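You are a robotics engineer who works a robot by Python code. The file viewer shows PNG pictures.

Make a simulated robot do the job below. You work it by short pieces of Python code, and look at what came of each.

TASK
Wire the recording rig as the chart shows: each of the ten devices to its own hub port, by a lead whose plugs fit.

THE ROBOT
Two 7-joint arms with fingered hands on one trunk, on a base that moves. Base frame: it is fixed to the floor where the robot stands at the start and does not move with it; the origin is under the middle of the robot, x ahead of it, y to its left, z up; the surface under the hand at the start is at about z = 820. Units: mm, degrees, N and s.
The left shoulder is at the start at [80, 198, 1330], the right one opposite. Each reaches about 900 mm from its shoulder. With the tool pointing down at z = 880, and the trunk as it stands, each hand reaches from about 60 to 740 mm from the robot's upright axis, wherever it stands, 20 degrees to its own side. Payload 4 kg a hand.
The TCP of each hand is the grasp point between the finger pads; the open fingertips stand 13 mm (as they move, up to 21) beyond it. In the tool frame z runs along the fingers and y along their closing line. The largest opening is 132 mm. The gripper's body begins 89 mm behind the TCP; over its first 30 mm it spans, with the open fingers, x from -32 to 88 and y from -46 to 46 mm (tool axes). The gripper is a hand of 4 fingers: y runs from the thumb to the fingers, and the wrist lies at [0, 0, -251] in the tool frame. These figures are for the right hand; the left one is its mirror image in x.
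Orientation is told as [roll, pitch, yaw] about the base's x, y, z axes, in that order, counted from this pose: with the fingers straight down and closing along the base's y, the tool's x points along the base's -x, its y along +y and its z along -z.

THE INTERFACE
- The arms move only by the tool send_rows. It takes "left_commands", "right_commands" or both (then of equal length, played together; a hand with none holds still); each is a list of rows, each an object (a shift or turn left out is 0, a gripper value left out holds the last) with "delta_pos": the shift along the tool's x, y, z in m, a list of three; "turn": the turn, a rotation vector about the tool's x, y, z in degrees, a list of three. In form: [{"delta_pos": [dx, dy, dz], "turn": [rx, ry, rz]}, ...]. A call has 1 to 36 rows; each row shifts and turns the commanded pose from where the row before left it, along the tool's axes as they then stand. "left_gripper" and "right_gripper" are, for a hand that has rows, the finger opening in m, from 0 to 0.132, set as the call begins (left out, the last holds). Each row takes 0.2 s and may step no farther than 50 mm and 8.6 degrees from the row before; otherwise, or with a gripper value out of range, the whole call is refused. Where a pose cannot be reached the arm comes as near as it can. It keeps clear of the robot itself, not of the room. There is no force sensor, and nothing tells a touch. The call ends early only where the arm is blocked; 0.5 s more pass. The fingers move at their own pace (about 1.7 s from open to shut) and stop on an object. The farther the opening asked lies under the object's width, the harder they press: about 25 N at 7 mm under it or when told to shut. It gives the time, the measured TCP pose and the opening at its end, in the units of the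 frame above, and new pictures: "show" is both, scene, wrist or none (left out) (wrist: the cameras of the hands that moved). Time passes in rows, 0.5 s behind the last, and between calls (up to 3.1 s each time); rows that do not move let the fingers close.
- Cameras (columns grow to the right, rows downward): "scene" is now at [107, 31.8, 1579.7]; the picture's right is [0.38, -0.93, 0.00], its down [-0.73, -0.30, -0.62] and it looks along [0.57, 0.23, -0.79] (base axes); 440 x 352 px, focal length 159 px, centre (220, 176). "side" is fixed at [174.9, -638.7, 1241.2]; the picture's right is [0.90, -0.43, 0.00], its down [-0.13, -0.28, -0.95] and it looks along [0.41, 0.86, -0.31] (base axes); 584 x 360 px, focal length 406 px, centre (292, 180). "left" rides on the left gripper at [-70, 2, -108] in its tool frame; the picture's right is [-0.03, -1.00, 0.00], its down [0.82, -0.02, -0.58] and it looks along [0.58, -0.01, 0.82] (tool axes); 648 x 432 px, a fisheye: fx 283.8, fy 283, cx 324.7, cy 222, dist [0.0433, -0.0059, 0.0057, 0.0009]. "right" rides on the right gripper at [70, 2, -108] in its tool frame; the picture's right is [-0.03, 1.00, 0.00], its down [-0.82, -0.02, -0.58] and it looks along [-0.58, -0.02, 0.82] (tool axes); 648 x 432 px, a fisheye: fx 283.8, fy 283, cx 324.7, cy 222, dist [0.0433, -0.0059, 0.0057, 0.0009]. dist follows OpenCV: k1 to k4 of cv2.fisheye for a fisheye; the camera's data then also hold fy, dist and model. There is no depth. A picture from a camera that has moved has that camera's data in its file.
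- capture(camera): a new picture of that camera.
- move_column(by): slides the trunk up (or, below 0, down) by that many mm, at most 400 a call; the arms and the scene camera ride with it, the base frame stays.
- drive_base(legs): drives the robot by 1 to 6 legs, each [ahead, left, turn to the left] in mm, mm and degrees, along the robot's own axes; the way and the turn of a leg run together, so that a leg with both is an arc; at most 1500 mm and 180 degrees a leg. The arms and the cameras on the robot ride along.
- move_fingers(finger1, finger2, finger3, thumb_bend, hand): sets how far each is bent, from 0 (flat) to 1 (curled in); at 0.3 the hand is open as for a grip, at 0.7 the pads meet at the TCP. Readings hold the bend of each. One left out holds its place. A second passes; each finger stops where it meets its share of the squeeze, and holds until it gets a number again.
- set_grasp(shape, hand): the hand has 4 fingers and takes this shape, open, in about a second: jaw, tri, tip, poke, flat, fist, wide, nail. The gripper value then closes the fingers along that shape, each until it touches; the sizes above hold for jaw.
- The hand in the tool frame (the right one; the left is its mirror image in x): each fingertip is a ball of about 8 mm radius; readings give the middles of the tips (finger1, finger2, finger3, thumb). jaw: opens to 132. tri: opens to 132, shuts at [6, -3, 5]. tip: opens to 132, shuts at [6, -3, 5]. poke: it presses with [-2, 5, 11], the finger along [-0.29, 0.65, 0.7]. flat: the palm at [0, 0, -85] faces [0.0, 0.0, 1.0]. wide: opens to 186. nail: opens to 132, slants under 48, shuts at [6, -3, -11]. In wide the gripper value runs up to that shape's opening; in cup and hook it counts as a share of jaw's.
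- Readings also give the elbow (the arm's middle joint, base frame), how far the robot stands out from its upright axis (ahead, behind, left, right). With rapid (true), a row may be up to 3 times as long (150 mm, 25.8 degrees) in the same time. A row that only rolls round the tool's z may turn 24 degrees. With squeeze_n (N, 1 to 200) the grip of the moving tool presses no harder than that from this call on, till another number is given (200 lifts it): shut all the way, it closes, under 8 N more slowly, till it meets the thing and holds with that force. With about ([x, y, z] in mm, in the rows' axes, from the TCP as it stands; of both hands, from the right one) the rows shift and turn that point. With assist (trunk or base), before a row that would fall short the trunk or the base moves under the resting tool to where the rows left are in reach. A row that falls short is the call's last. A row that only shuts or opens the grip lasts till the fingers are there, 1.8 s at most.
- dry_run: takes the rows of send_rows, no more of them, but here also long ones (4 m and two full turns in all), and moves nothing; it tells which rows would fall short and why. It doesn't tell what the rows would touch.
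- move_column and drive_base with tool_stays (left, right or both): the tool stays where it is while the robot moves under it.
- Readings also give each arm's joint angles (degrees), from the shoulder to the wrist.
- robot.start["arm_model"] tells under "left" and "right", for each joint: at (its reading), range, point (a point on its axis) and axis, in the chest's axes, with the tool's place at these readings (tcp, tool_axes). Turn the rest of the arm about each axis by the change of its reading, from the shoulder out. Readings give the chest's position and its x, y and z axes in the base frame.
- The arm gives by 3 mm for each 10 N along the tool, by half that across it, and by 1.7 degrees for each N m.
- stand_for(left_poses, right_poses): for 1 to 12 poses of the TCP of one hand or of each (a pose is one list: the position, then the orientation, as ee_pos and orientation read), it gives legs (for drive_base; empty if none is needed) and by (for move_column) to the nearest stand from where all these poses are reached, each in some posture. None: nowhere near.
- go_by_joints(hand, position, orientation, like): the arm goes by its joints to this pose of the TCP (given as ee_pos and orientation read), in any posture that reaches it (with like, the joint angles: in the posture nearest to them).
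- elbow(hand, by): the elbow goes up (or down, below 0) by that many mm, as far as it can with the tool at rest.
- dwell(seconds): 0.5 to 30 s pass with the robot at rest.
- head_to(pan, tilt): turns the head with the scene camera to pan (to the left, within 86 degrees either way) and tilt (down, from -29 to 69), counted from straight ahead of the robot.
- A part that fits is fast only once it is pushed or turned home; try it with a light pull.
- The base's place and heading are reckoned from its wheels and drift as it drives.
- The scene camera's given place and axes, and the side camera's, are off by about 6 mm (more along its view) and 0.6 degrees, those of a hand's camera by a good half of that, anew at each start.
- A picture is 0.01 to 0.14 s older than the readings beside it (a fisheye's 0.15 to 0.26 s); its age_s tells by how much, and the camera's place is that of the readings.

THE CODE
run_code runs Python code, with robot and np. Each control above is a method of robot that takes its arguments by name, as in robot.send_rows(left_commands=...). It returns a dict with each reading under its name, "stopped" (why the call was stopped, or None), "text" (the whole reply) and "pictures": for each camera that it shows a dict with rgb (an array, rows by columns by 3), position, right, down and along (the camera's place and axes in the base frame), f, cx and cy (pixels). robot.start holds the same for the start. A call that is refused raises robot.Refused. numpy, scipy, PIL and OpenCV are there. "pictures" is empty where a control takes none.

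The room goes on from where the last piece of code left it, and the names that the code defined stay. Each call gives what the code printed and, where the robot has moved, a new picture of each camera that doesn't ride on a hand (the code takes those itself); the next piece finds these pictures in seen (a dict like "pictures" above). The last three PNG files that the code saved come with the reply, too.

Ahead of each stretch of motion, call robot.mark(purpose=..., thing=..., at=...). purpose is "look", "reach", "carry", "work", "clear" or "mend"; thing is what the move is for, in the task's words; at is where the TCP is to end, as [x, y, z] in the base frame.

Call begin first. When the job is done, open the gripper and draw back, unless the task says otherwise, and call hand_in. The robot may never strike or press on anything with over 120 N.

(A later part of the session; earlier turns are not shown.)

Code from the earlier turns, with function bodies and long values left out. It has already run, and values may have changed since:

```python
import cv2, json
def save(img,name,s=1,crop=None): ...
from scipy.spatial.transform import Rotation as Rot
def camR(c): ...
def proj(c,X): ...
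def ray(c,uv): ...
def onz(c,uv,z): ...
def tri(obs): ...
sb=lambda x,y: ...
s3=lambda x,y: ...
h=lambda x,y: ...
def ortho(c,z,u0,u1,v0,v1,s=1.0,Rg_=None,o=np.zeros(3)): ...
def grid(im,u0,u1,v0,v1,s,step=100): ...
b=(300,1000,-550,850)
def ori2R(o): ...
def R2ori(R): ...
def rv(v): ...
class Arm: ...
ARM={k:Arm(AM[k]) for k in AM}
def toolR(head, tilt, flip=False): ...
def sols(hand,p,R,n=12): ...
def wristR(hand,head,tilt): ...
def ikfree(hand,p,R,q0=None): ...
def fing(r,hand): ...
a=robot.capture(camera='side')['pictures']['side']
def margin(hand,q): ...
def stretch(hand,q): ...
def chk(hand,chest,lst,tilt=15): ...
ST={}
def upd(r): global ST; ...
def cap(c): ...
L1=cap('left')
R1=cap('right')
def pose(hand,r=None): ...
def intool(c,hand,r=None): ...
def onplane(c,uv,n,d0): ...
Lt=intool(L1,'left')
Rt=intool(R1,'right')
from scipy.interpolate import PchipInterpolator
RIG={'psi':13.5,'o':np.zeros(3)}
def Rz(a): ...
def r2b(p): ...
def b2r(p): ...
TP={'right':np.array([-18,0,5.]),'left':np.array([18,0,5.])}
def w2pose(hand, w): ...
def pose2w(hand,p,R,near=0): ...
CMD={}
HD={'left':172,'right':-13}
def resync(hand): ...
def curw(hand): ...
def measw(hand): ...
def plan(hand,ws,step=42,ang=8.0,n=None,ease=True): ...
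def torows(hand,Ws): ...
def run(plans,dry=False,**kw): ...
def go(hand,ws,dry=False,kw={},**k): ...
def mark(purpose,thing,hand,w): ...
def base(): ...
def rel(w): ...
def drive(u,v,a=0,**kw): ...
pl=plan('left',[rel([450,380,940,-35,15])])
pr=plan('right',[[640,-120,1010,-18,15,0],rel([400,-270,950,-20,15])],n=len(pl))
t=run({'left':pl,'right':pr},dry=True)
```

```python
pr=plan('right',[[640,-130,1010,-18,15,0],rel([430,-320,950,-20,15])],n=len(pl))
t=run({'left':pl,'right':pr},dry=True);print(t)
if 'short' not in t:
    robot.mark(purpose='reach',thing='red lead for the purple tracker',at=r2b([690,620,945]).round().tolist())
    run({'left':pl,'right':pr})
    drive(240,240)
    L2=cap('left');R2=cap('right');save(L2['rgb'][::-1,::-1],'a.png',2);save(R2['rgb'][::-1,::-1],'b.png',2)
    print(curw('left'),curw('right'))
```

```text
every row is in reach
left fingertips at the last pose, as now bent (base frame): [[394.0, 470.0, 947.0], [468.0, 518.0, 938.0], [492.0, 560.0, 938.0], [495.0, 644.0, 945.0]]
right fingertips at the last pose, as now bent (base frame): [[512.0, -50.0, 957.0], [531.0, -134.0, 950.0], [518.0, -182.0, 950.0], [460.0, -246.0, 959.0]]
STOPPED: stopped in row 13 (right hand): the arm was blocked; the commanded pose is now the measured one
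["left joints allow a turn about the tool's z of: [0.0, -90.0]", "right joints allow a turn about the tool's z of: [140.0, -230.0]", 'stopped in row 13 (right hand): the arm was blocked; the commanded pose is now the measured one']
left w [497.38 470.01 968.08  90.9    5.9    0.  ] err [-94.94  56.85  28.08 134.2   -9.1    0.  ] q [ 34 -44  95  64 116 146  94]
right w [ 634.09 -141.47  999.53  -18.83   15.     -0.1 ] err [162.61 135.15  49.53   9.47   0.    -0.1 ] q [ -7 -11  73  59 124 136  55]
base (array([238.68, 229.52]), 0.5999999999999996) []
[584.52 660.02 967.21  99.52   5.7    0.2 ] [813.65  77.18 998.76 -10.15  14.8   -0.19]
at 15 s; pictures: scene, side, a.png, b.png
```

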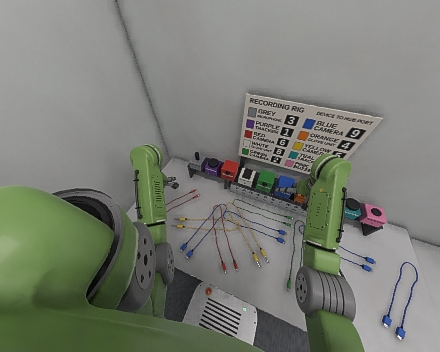

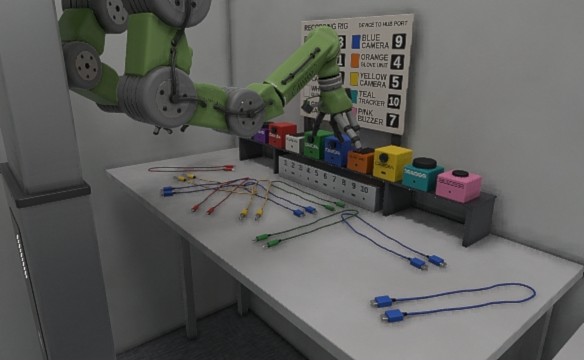

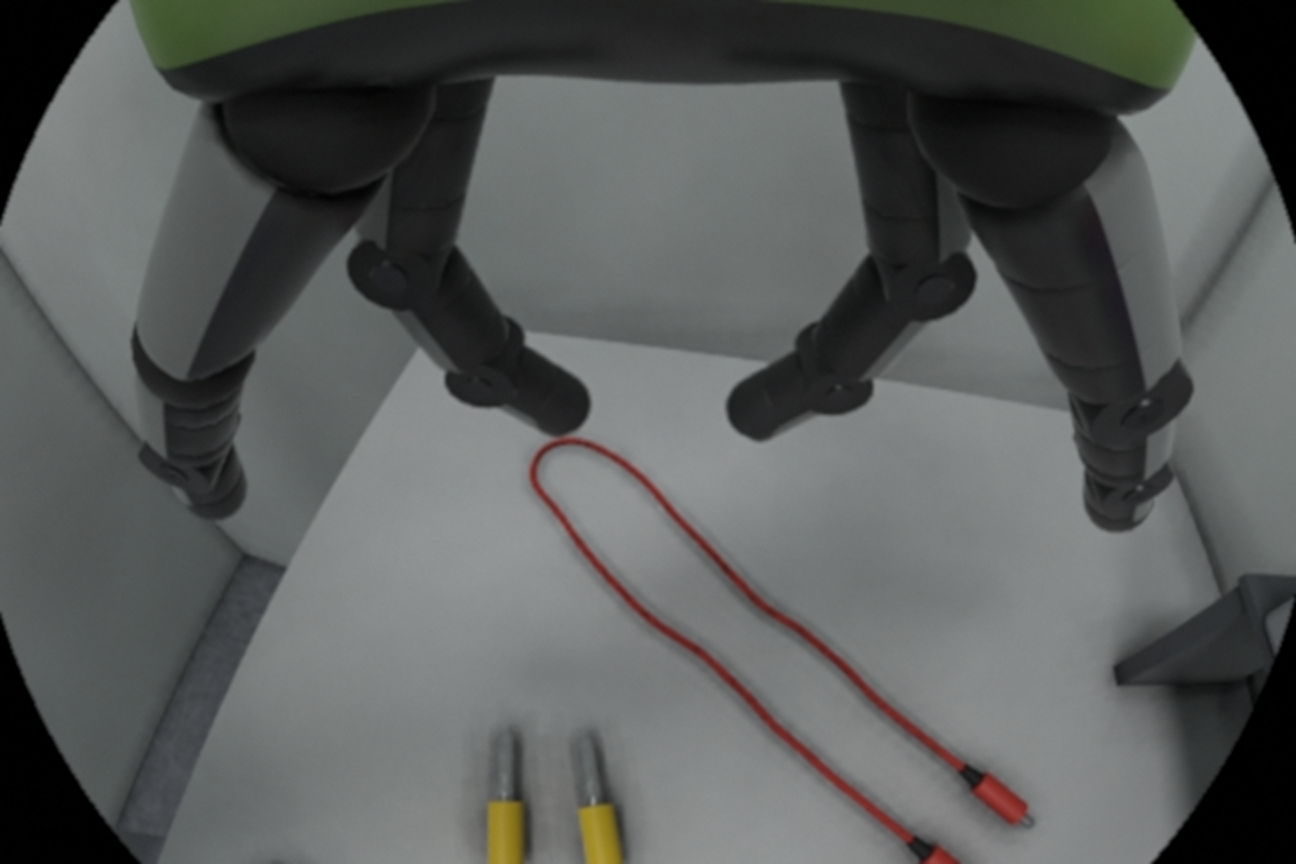

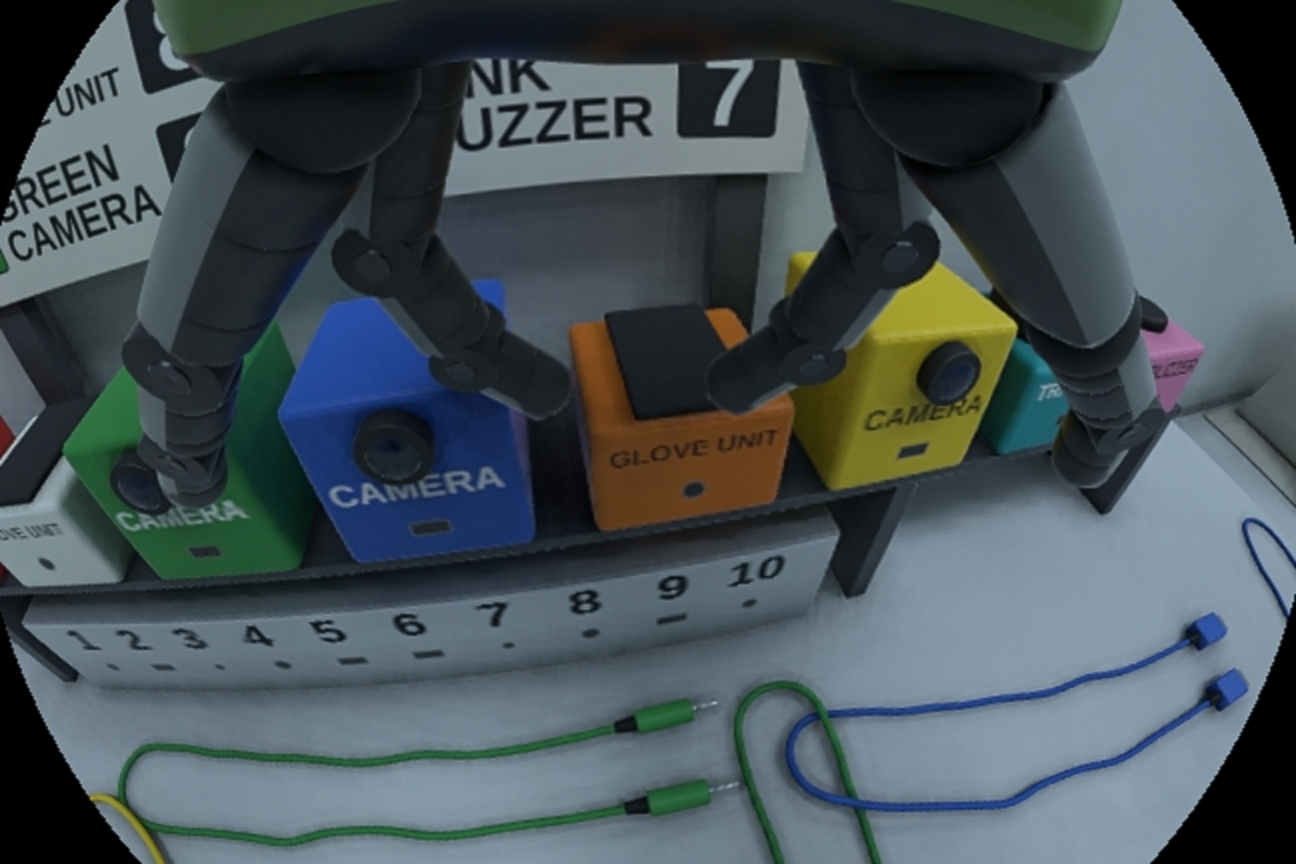

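```python
class Halt(Exception): pass
def run(plans,dry=False,**kw):
    n=len(next(iter(plans.values())));k=int(np.ceil(n/36));r=None
    if dry:
        st=int(np.ceil(n/36));idx=np.unique(np.r_[np.arange(st-1,n,st),n-1])[-36:]
        return robot.dry_run(**{hd+'_commands':torows(hd,W[idx]) for hd,W in plans.items()})['text'].split('\nleft fingertips')[0].split('\nright fingertips')[0]
    for idx in np.array_split(np.arange(n),k):
        r=upd(robot.send_rows(**{hd+'_commands':torows(hd,W[idx]) for hd,W in plans.items()},**kw))
        extra=[l for l in r['text'].split('\n') if l.split(':')[0] not in robot.start and 'allow a turn' not in l]
        if extra: print(extra)
        bad=r['stopped'] or any('short' in l for l in extra)
        for hd,W in plans.items():
            CMD[hd]=w2pose(hd,W[idx[-1]]);HD[hd]=W[idx[-1]][3]
            if bad: resync(hd);HD[hd]=curw(hd)[3]
        if bad: print({hd:(curw(hd),ST[hd+'_joint angles']) for hd in plans});raise Halt()
    for hd in plans: print(hd,'w',measw(hd),'err',measw(hd)-curw(hd),'q',np.round(ST[hd+'_joint angles']).astype(int))
    return r
def safe(plans,**kw):
    t=run(plans,dry=True)
    if 'short' in t: print(t);raise Halt()
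    return run(plans,**kw)
def go(hand,ws,kw={},**k): return safe({hand:plan(hand,ws,**k)},**kw)
HD['left']=99
print(ST['text'])
S2=cap('side');save(S2['rgb'],'c.png',3)
save(R2['rgb'][::-1,::-1],'a.png',5,(0,200,330,432));save(R2['rgb'][::-1,::-1],'b.png',5,(280,150,610,432))
```

```text
time: 15.0
left_ee_pos: [421.5, 761.3, 970.4]
left_orientation: [-0.2, 5.7, -67.0]
left_grip_width: 187.1
left_shape: fingers
left_bend: [0.0, 0.6, 0.6, 0.23]
left_fingertips: [[-17.7, 104.0, -13.5], [17.8, 24.0, 5.9], [17.4, -24.0, 5.8], [-17.6, -98.7, -11.2]]
left_joint angles: [33.8, -42.6, 93.4, 64.8, 113.6, 148.5, 92.2]
left_elbow: [233.1, 517.0, 1125.6]
right_ee_pos: [754.5, 263.9, 999.0]
right_orientation: [-0.2, -14.8, 3.4]
right_grip_width: 188.6
right_shape: fingers
right_bend: [0.02, 0.6, 0.6, 0.0]
right_fingertips: [[19.0, 102.5, -12.0], [-18.4, 24.8, 4.6], [-18.1, -25.0, 4.6], [17.9, -101.3, -14.4]]
right_joint angles: [-7.4, -11.5, 74.7, 58.0, 124.0, 136.1, 54.8]
right_elbow: [426.7, 155.3, 1114.4]
trunk travel left (down, up): [-734.0, 106.0]
robot x, y, heading: [178.5, 278.9, 14.1]
stands out: [590.0, 275.0, 443.0, 275.0]
chest position: [181.1, 282.9, 1323.6]
chest axes: [[0.9701, 0.2427, -0.0029], [-0.2428, 0.9701, -0.002], [0.0023, 0.0027, 1.0]]
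head pan, tilt: [22.0, 51.8]
at 15 s; pictures: c.png, a.png, b.png
```

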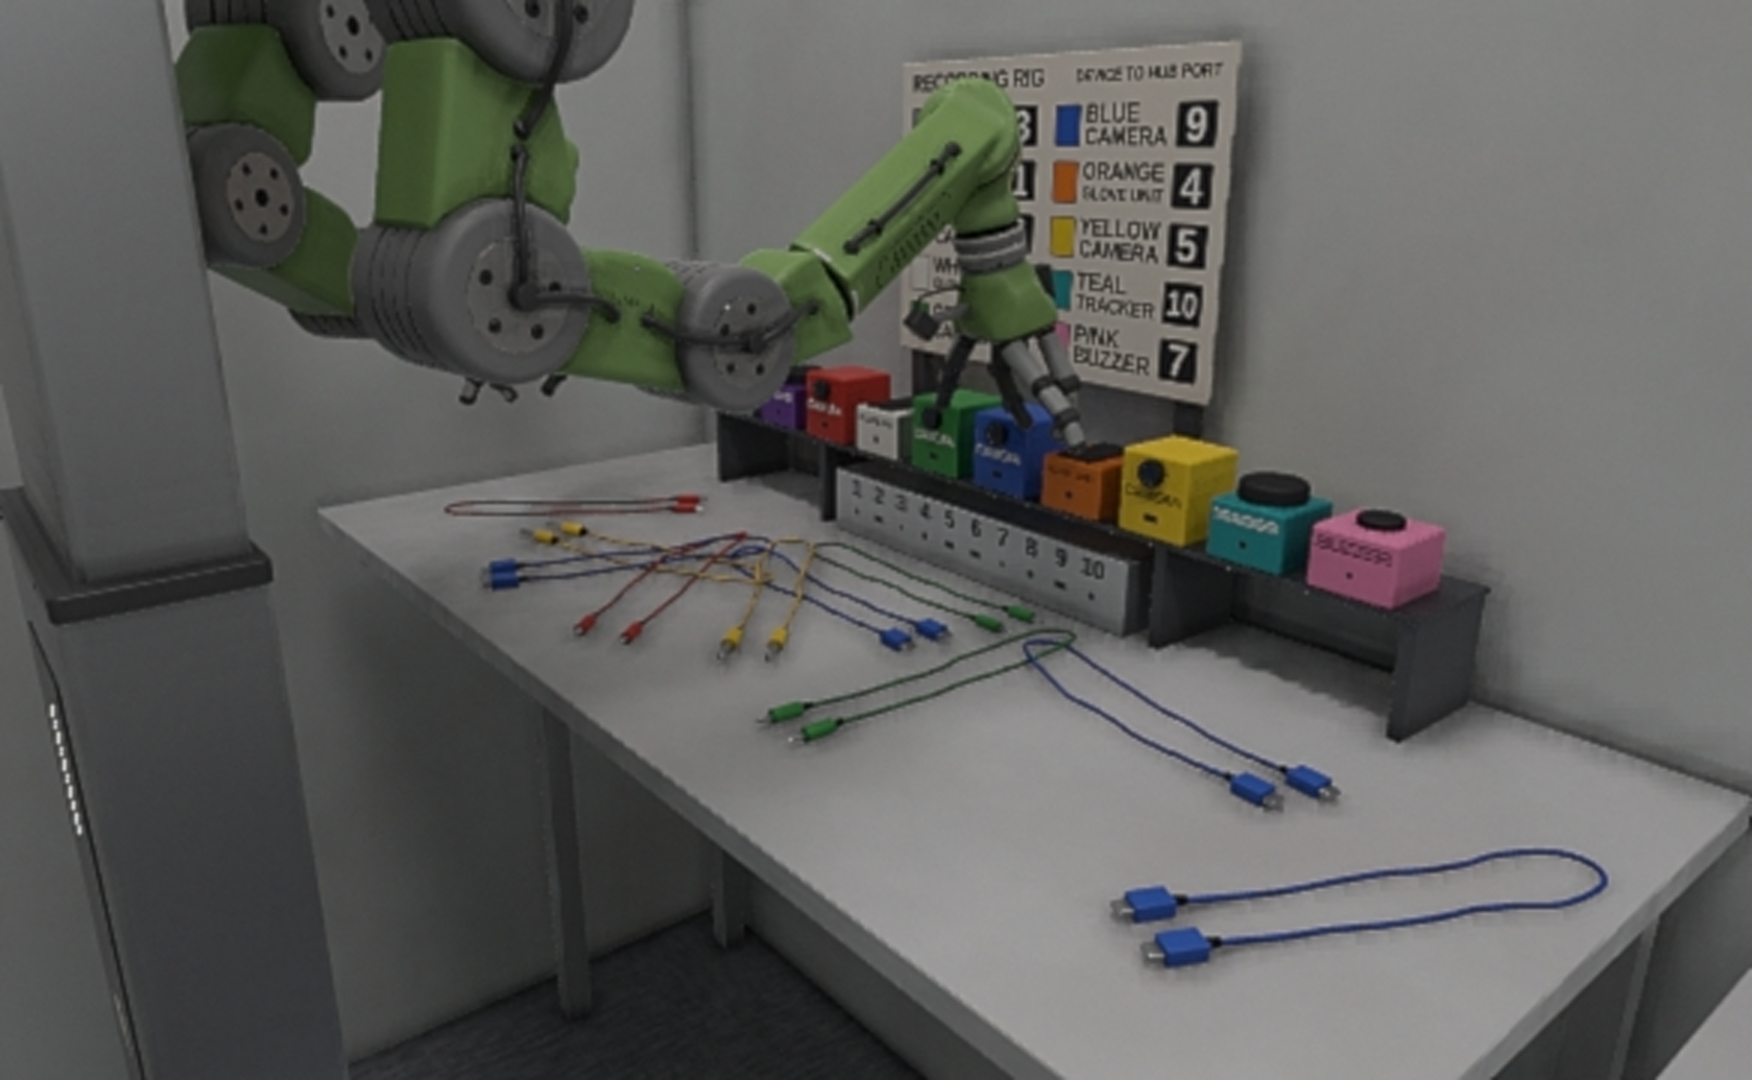

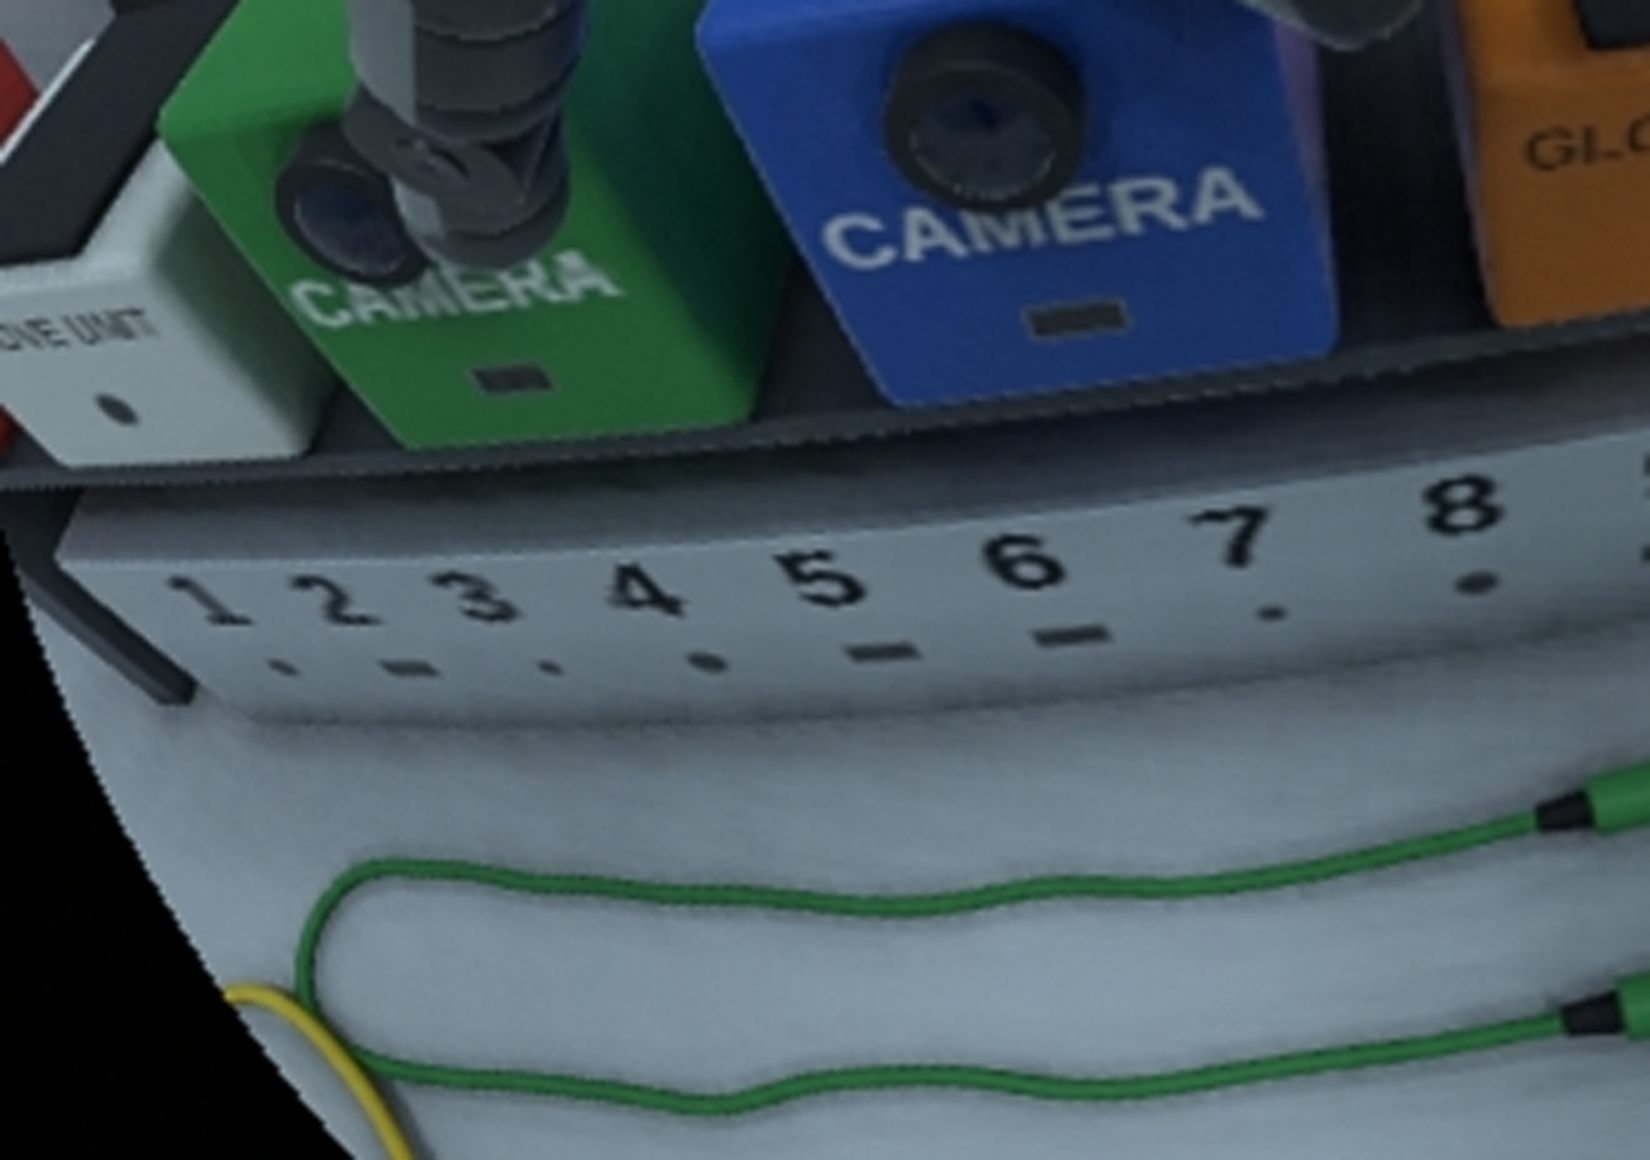

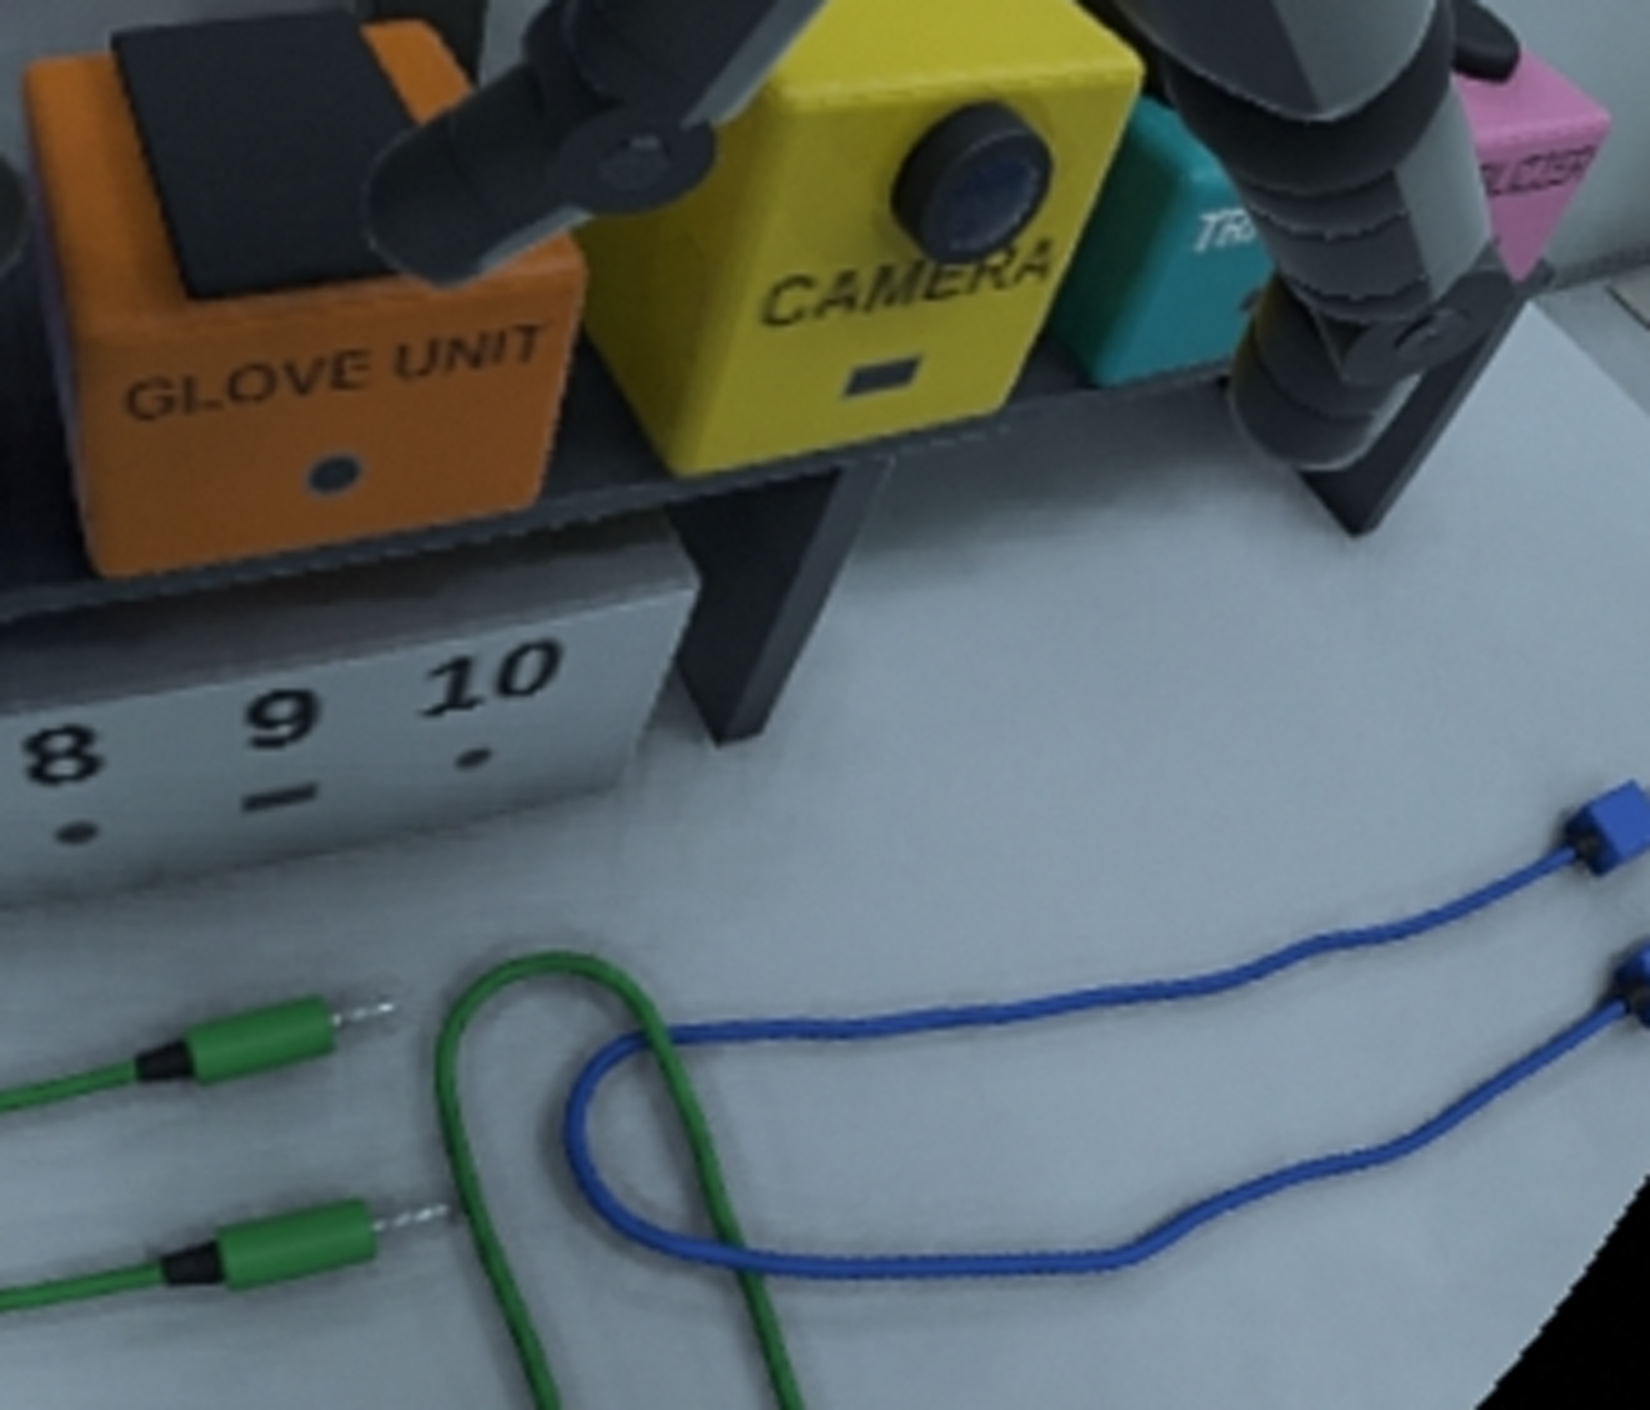

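```python
def flip(c):
    d=dict(c);d['rgb']=np.ascontiguousarray(c['rgb'][::-1,::-1]);d['right']=-c['right'];d['down']=-c['down'];d['cx']=648-c['cx'];d['cy']=432-c['cy'];return d
VIEWS={}
def look(hand,name=None):
    c=flip(cap(hand));c['hand']=hand;c['tool']=pose(hand);c['tips']=np.array(ST[hand+'_fingertips']);c['t']=ST['time']
    if name: VIEWS[name]=c
    return c
look('right','R2');look('left','L2')
pl=plan('left',[[690,625,935,-35,15,0]]);pr=plan('right',[[740,20,990,-10,15,0],[690,-110,960,-15,15,0]],n=len(pl))
mark('reach','red lead for the purple tracker','left',pl[-1])
safe({'left':pl,'right':pr})
a=look('left','L3');b=look('right','R3');save(a['rgb'],'a.png',2);save(b['rgb'],'b.png',2)
```

```text
STOPPED: stopped in row 6 (left hand): the arm was blocked; the commanded pose is now the measured one
['stopped in row 6 (left hand): the arm was blocked; the commanded pose is now the measured one']
{'left': (array([605.22, 650.93, 963.69,  70.8 ,   8.1 ,   0.  ]), [31.9, -43.5, 90.7, 69.3, 119.3, 141.9, 70.9]), 'right': (array([767.14,  47.98, 995.76, -10.  ,  15.1 ,   0.  ]), [-4.1, -25.1, 81.0, 66.7, 123.6, 138.0, 50.5])}
Traceback (most recent call last):
  File "code17", line 12, in <module>
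    safe({'left':pl,'right':pr})
    ~~~~^^^^^^^^^^^^^^^^^^^^^^^^
  File "code16", line 22, in safe
    return run(plans,**kw)
  File "code16", line 16, in run
    if bad: print({hd:(curw(hd),ST[hd+'_joint angles']) for hd in plans});raise Halt()
                                                                          ^^^^^^^^^^^^
Halt
at 16 s; pictures: scene, side
```

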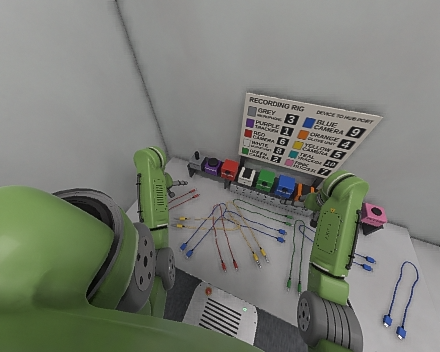

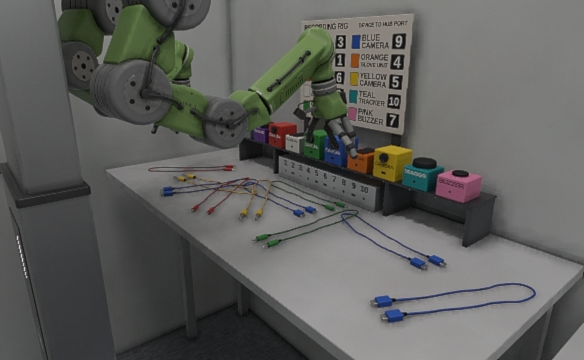

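```python
print(ST['text'])
for hd in ['left','right']:
    print(hd,ARM[hd].fk(np.array(ST[hd+'_joint angles']))[2])
S2=cap('side');save(S2['rgb'],'c.png',5,(0,0,330,200))
for ws in [[[690,625,935,-35,15,0]],[[690,625,935,70,8,0]],[[605,651,964,-35,8,0]],[[605,651,964,120,8,0]]]:
    print(run({'left':plan('left',ws)},dry=True))
a=look('left');save(a['rgb'],'a.png',2)
```

```text
time: 16.5
left_ee_pos: [434.7, 755.8, 966.1]
left_orientation: [0.0, 8.1, -95.7]
left_grip_width: 187.1
left_shape: fingers
left_bend: [0.0, 0.6, 0.6, 0.23]
left_fingertips: [[-17.7, 104.0, -13.5], [17.8, 24.0, 5.9], [17.4, -24.0, 5.8], [-17.6, -98.7, -11.2]]
left_joint angles: [31.9, -43.5, 90.7, 69.3, 119.3, 141.9, 70.9]
left_elbow: [231.8, 512.4, 1113.1]
right_ee_pos: [716.1, 224.6, 995.9]
right_orientation: [0.0, -15.1, 3.5]
right_grip_width: 188.6
right_shape: fingers
right_bend: [0.02, 0.6, 0.6, 0.0]
right_fingertips: [[19.0, 102.5, -12.0], [-18.4, 24.8, 4.6], [-18.1, -25.0, 4.6], [17.9, -101.3, -14.4]]
right_joint angles: [-4.1, -25.1, 81.0, 66.7, 123.6, 138.0, 50.5]
right_elbow: [388.2, 132.9, 1103.4]
left joints allow a turn about the tool's z of: [0.0, -120.0]
right joints allow a turn about the tool's z of: [140.0, -230.0]
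trunk travel left (down, up): [-731.0, 109.0]
robot x, y, heading: [178.4, 278.8, 14.1]
stands out: [544.0, 275.0, 443.0, 290.0]
chest position: [178.3, 280.4, 1321.6]
chest axes: [[0.9701, 0.2427, -0.001], [-0.2427, 0.9701, -0.0002], [0.0009, 0.0004, 1.0]]
head pan, tilt: [22.0, 51.8]
stopped in row 6 (left hand): the arm was blocked; the commanded pose is now the measured one
left [[  76.5   195.6   100.6 ]
 [  76.79  195.68    0.6 ]
 [ -21.03  134.78 -121.58]
 [ 104.5   213.   -208.77]
 [ 192.36  267.59 -197.18]
 [ 349.76  365.6  -104.06]
 [ 353.46  375.04 -173.32]]
right [[  76.5  -199.5   100.1 ]
 [  76.78 -199.42    0.1 ]
 [   6.09 -204.25 -152.14]
 [ 165.14 -192.73 -216.05]
 [ 266.52 -185.56 -193.59]
 [ 440.55 -173.19  -81.33]
 [ 458.7  -176.43 -148.86]]
every row is in reach
every row is in reach
every row is in reach
every row is in reach
at 16 s; pictures: scene, side, c.png, a.png
```

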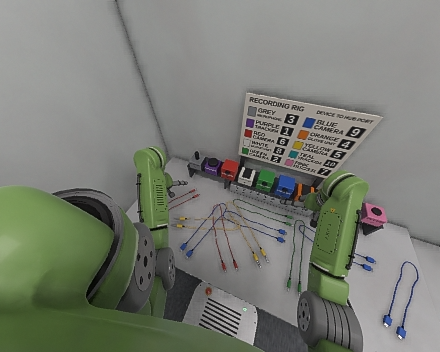

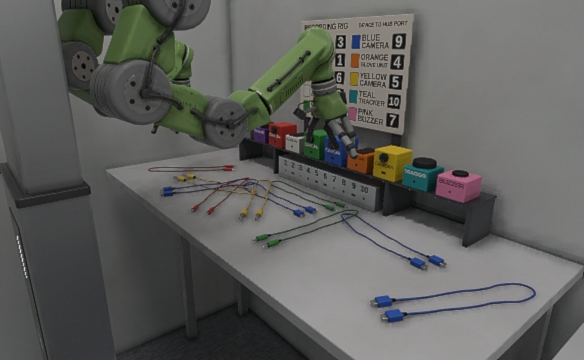

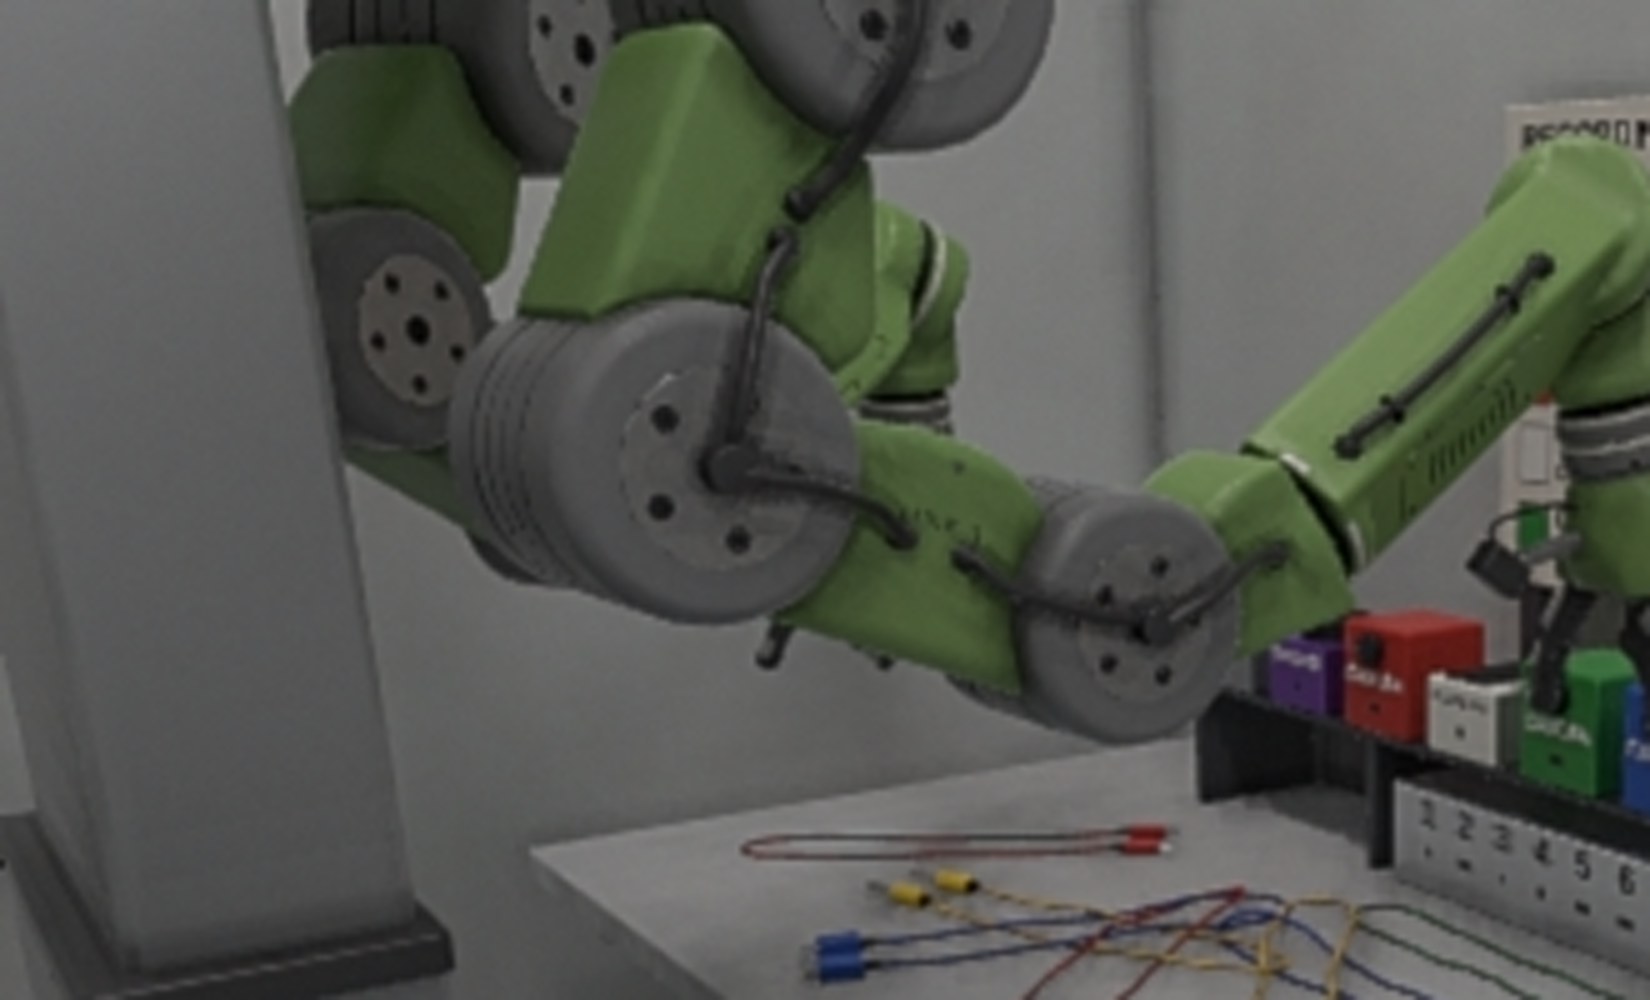

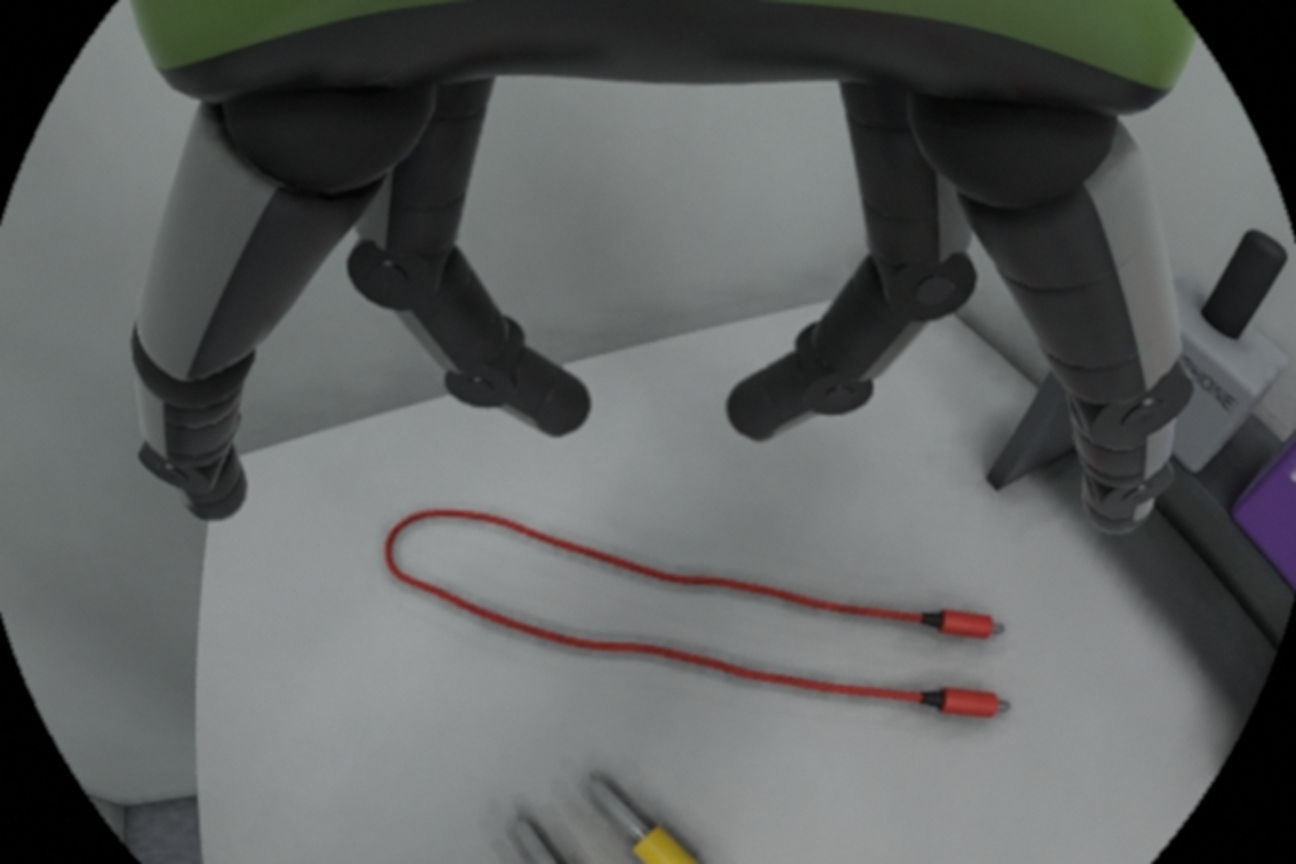

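```python
def reachinfo(hand,Ws):
    ch=np.array(ST['chest position']);A=np.array(ST['chest axes']).T;out=[]
    for w in Ws:
        p,R=w2pose(hand,list(w)+[0]*(6-len(w)));wr=A.T@(p-251*R[:,2]-ch)-ARM[hand].p[1]
        out.append([np.linalg.norm(wr),np.degrees(np.arctan2(wr[1],wr[0]))])
    return np.array(out)
pl=plan('left',[[690,660,955,62,8,0],[715,650,945,10,10,0],[705,630,935,-35,15,0]]);pr=plan('right',[[700,-160,955,-15,5,0]],n=len(pl))
print(reachinfo('left',pl)[:,0].round(),reachinfo('right',pr)[:,0].round())
mark('reach','red lead for the purple tracker','left',pl[-1])
safe({'left':pl,'right':pr})
a=look('left','L3');b=look('right','R3');save(a['rgb'],'a.png',2);save(b['rgb'],'b.png',2)
```

```text
[358. 392. 415. 419. 420. 420. 420. 420. 420. 421. 422. 423. 425. 428. 431. 433.] [376. 375. 373. 373. 373. 373. 374. 376. 378. 381. 384. 388. 392. 397. 402. 405.]
left w [705.55 633.68 935.6  -34.6   14.9    0.39] err [ 0.55  3.68  0.6   0.4  -0.1   0.39] q [ 38 -22  84  45 149 128 -25]
right w [ 703.   -158.52  953.38  -14.88    5.3     0.2 ] err [ 3.    1.48 -1.62  0.12  0.3   0.2 ] q [ 29 -24  84  55 128 140  24]
at 21 s; pictures: scene, side, a.png, b.png
```

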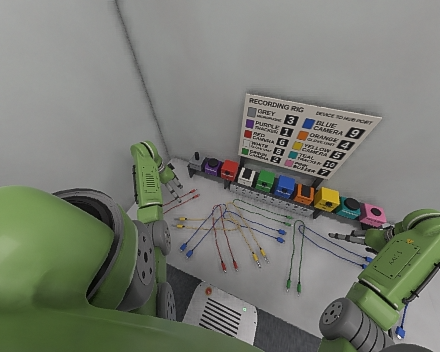

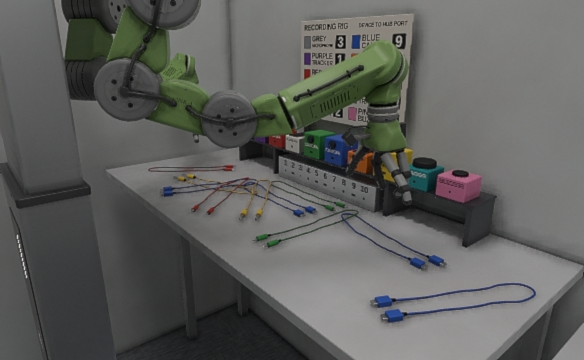

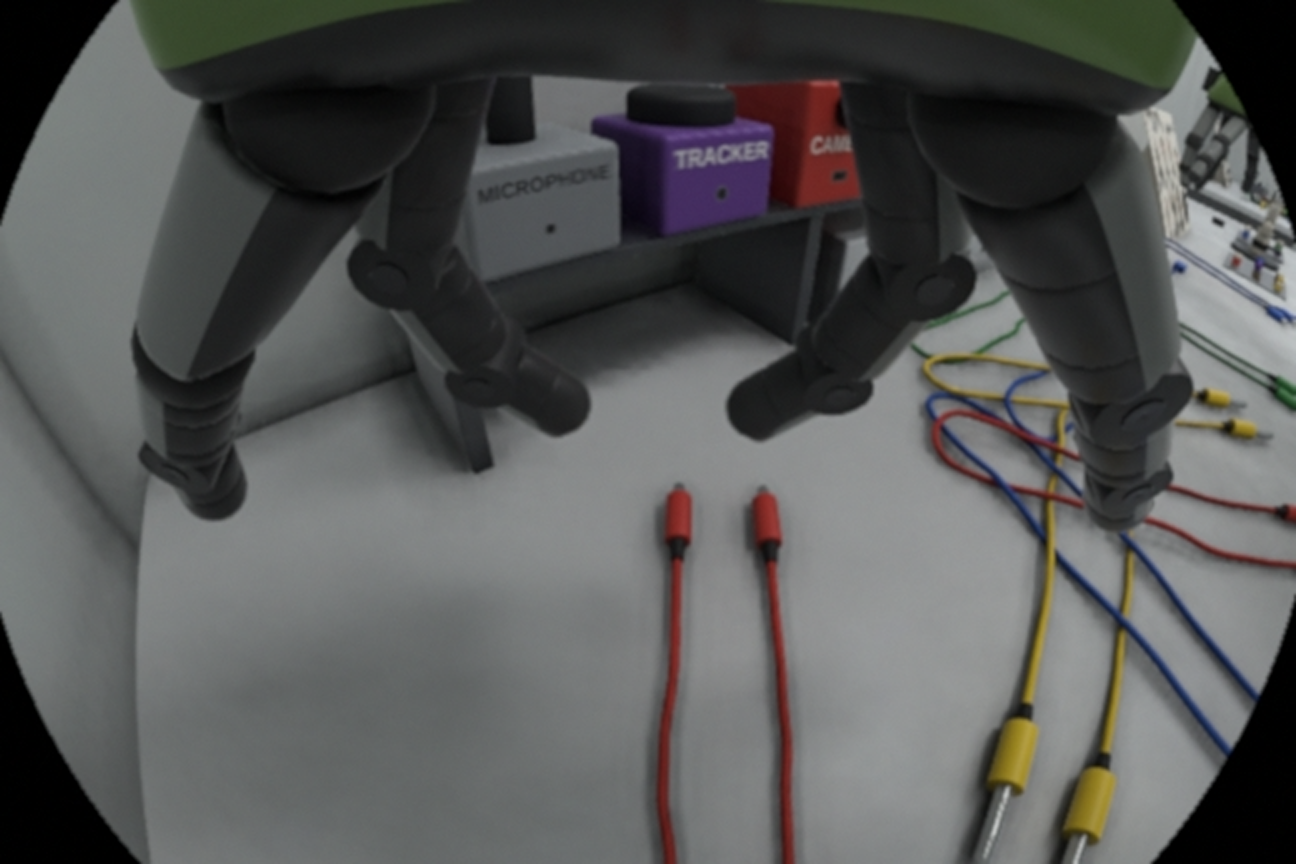

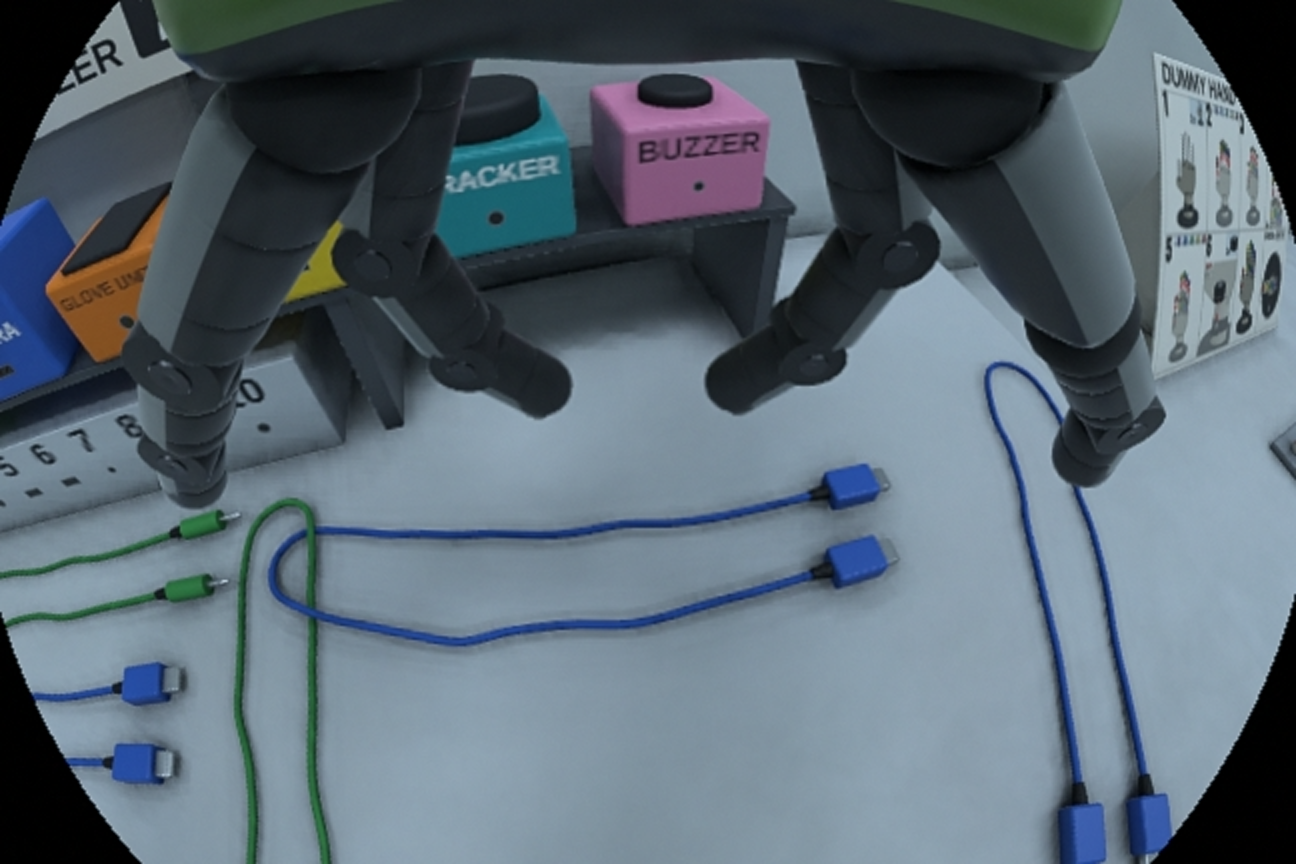

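```python
def blob(c,uv,r=5,dark=True,ch=None):
    im=c['rgb'].astype(float);g=im.max(axis=2) if ch is None else im[:,:,ch]
    u,v=uv
    for _ in range(3):
        x0,y0=int(u)-r-1,int(v)-r-1;W=g[y0:y0+2*r+3,x0:x0+2*r+3];Y,X=np.mgrid[y0:y0+2*r+3,x0:x0+2*r+3]+.5
        d=np.hypot(X-u,Y-v);bg=np.median(W[(d>r-1.5)&(d<r+.5)]);lo=W[d<r-1].min()
        w=np.clip((bg-W)/(bg-lo)-.3,0,.45)*(d<r-.5);u,v=(w*X).sum()/w.sum(),(w*Y).sum()/w.sum()
    return np.array([u,v])
def colblob(c,uv,col,r=25):
    im=c['rgb'].astype(float);R_,G_,B_=im[...,0],im[...,1],im[...,2]
    s={'red':(R_-np.maximum(G_,B_))/(R_+10),'blue':(B_-R_)/(B_+10)-.12,'green':(G_-np.maximum(R_,B_))/(G_+10)+.06,'yellow':(np.minimum(R_,G_)-B_)/(G_+10)}[col]
    return s
def crop(c,uv,r=40,s=8,pts=(),lines=()):
    x0,y0=int(uv[0])-r,int(uv[1])-r
    M=np.array([[s,0,-x0*s+(s-1)/2],[0,s,-y0*s+(s-1)/2]],float)
    im=cv2.warpAffine(c['rgb'],M,(2*r*s,2*r*s),flags=cv2.INTER_CUBIC)
    T=lambda p:((np.array(p)-[x0,y0])*s-.5)
    for p in pts: q=T(p);cv2.drawMarker(im,tuple(q.round().astype(int).tolist()),(255,0,255),cv2.MARKER_CROSS,9,1)
    for l,col in lines: cv2.polylines(im,[(T(l)*16).round().astype(np.int32)],False,col,1,cv2.LINE_AA,4)
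    return im
def circ(c,X,r,n=None):
    n=(X-c['position']) if n is None else np.array(n,float);n=n/np.linalg.norm(n);a=np.cross(n,[0.1,0.2,1]);a/=np.linalg.norm(a);b=np.cross(n,a);t=np.linspace(0,2*np.pi,40)
    return proj(c,X+r*(np.outer(np.cos(t),a)+np.outer(np.sin(t),b)))
NOM={'left':np.array([-70,2,-108.]),'right':np.array([70,2,-108.])}
for k,c in VIEWS.items():
    p,R=c['tool'];print(k,R.T@(c['position']-p),(R.T@camR(c)).ravel().round(3))
ims=[]
for k in ['L3','R3']:
    c=VIEWS[k];p,R=c['tool'];T=c['tips']@R.T+p
    ims.append(np.hstack([crop(c,proj(c,t)[0],30,7,[proj(c,t)[0]],[(circ(c,t,8),(0,255,0))]) for t in T]))
save(np.vstack(ims),'a.png')
```

```text
R2 [  68.77    1.21 -108.37] [ 0.02  0.82 -0.58 -1.    0.02 -0.01  0.    0.58  0.82]
L2 [ -69.27    2.62 -108.53] [ 0.03 -0.81  0.58  1.    0.02 -0.01 -0.    0.58  0.81]
L3 [ -70.01    2.02 -107.74] [ 0.03 -0.81  0.58  1.    0.02 -0.01 -0.    0.58  0.82]
R3 [  69.92    2.73 -107.81] [ 0.03  0.82 -0.57 -1.    0.02 -0.02 -0.    0.58  0.82]
at 21 s; pictures: a.png
```

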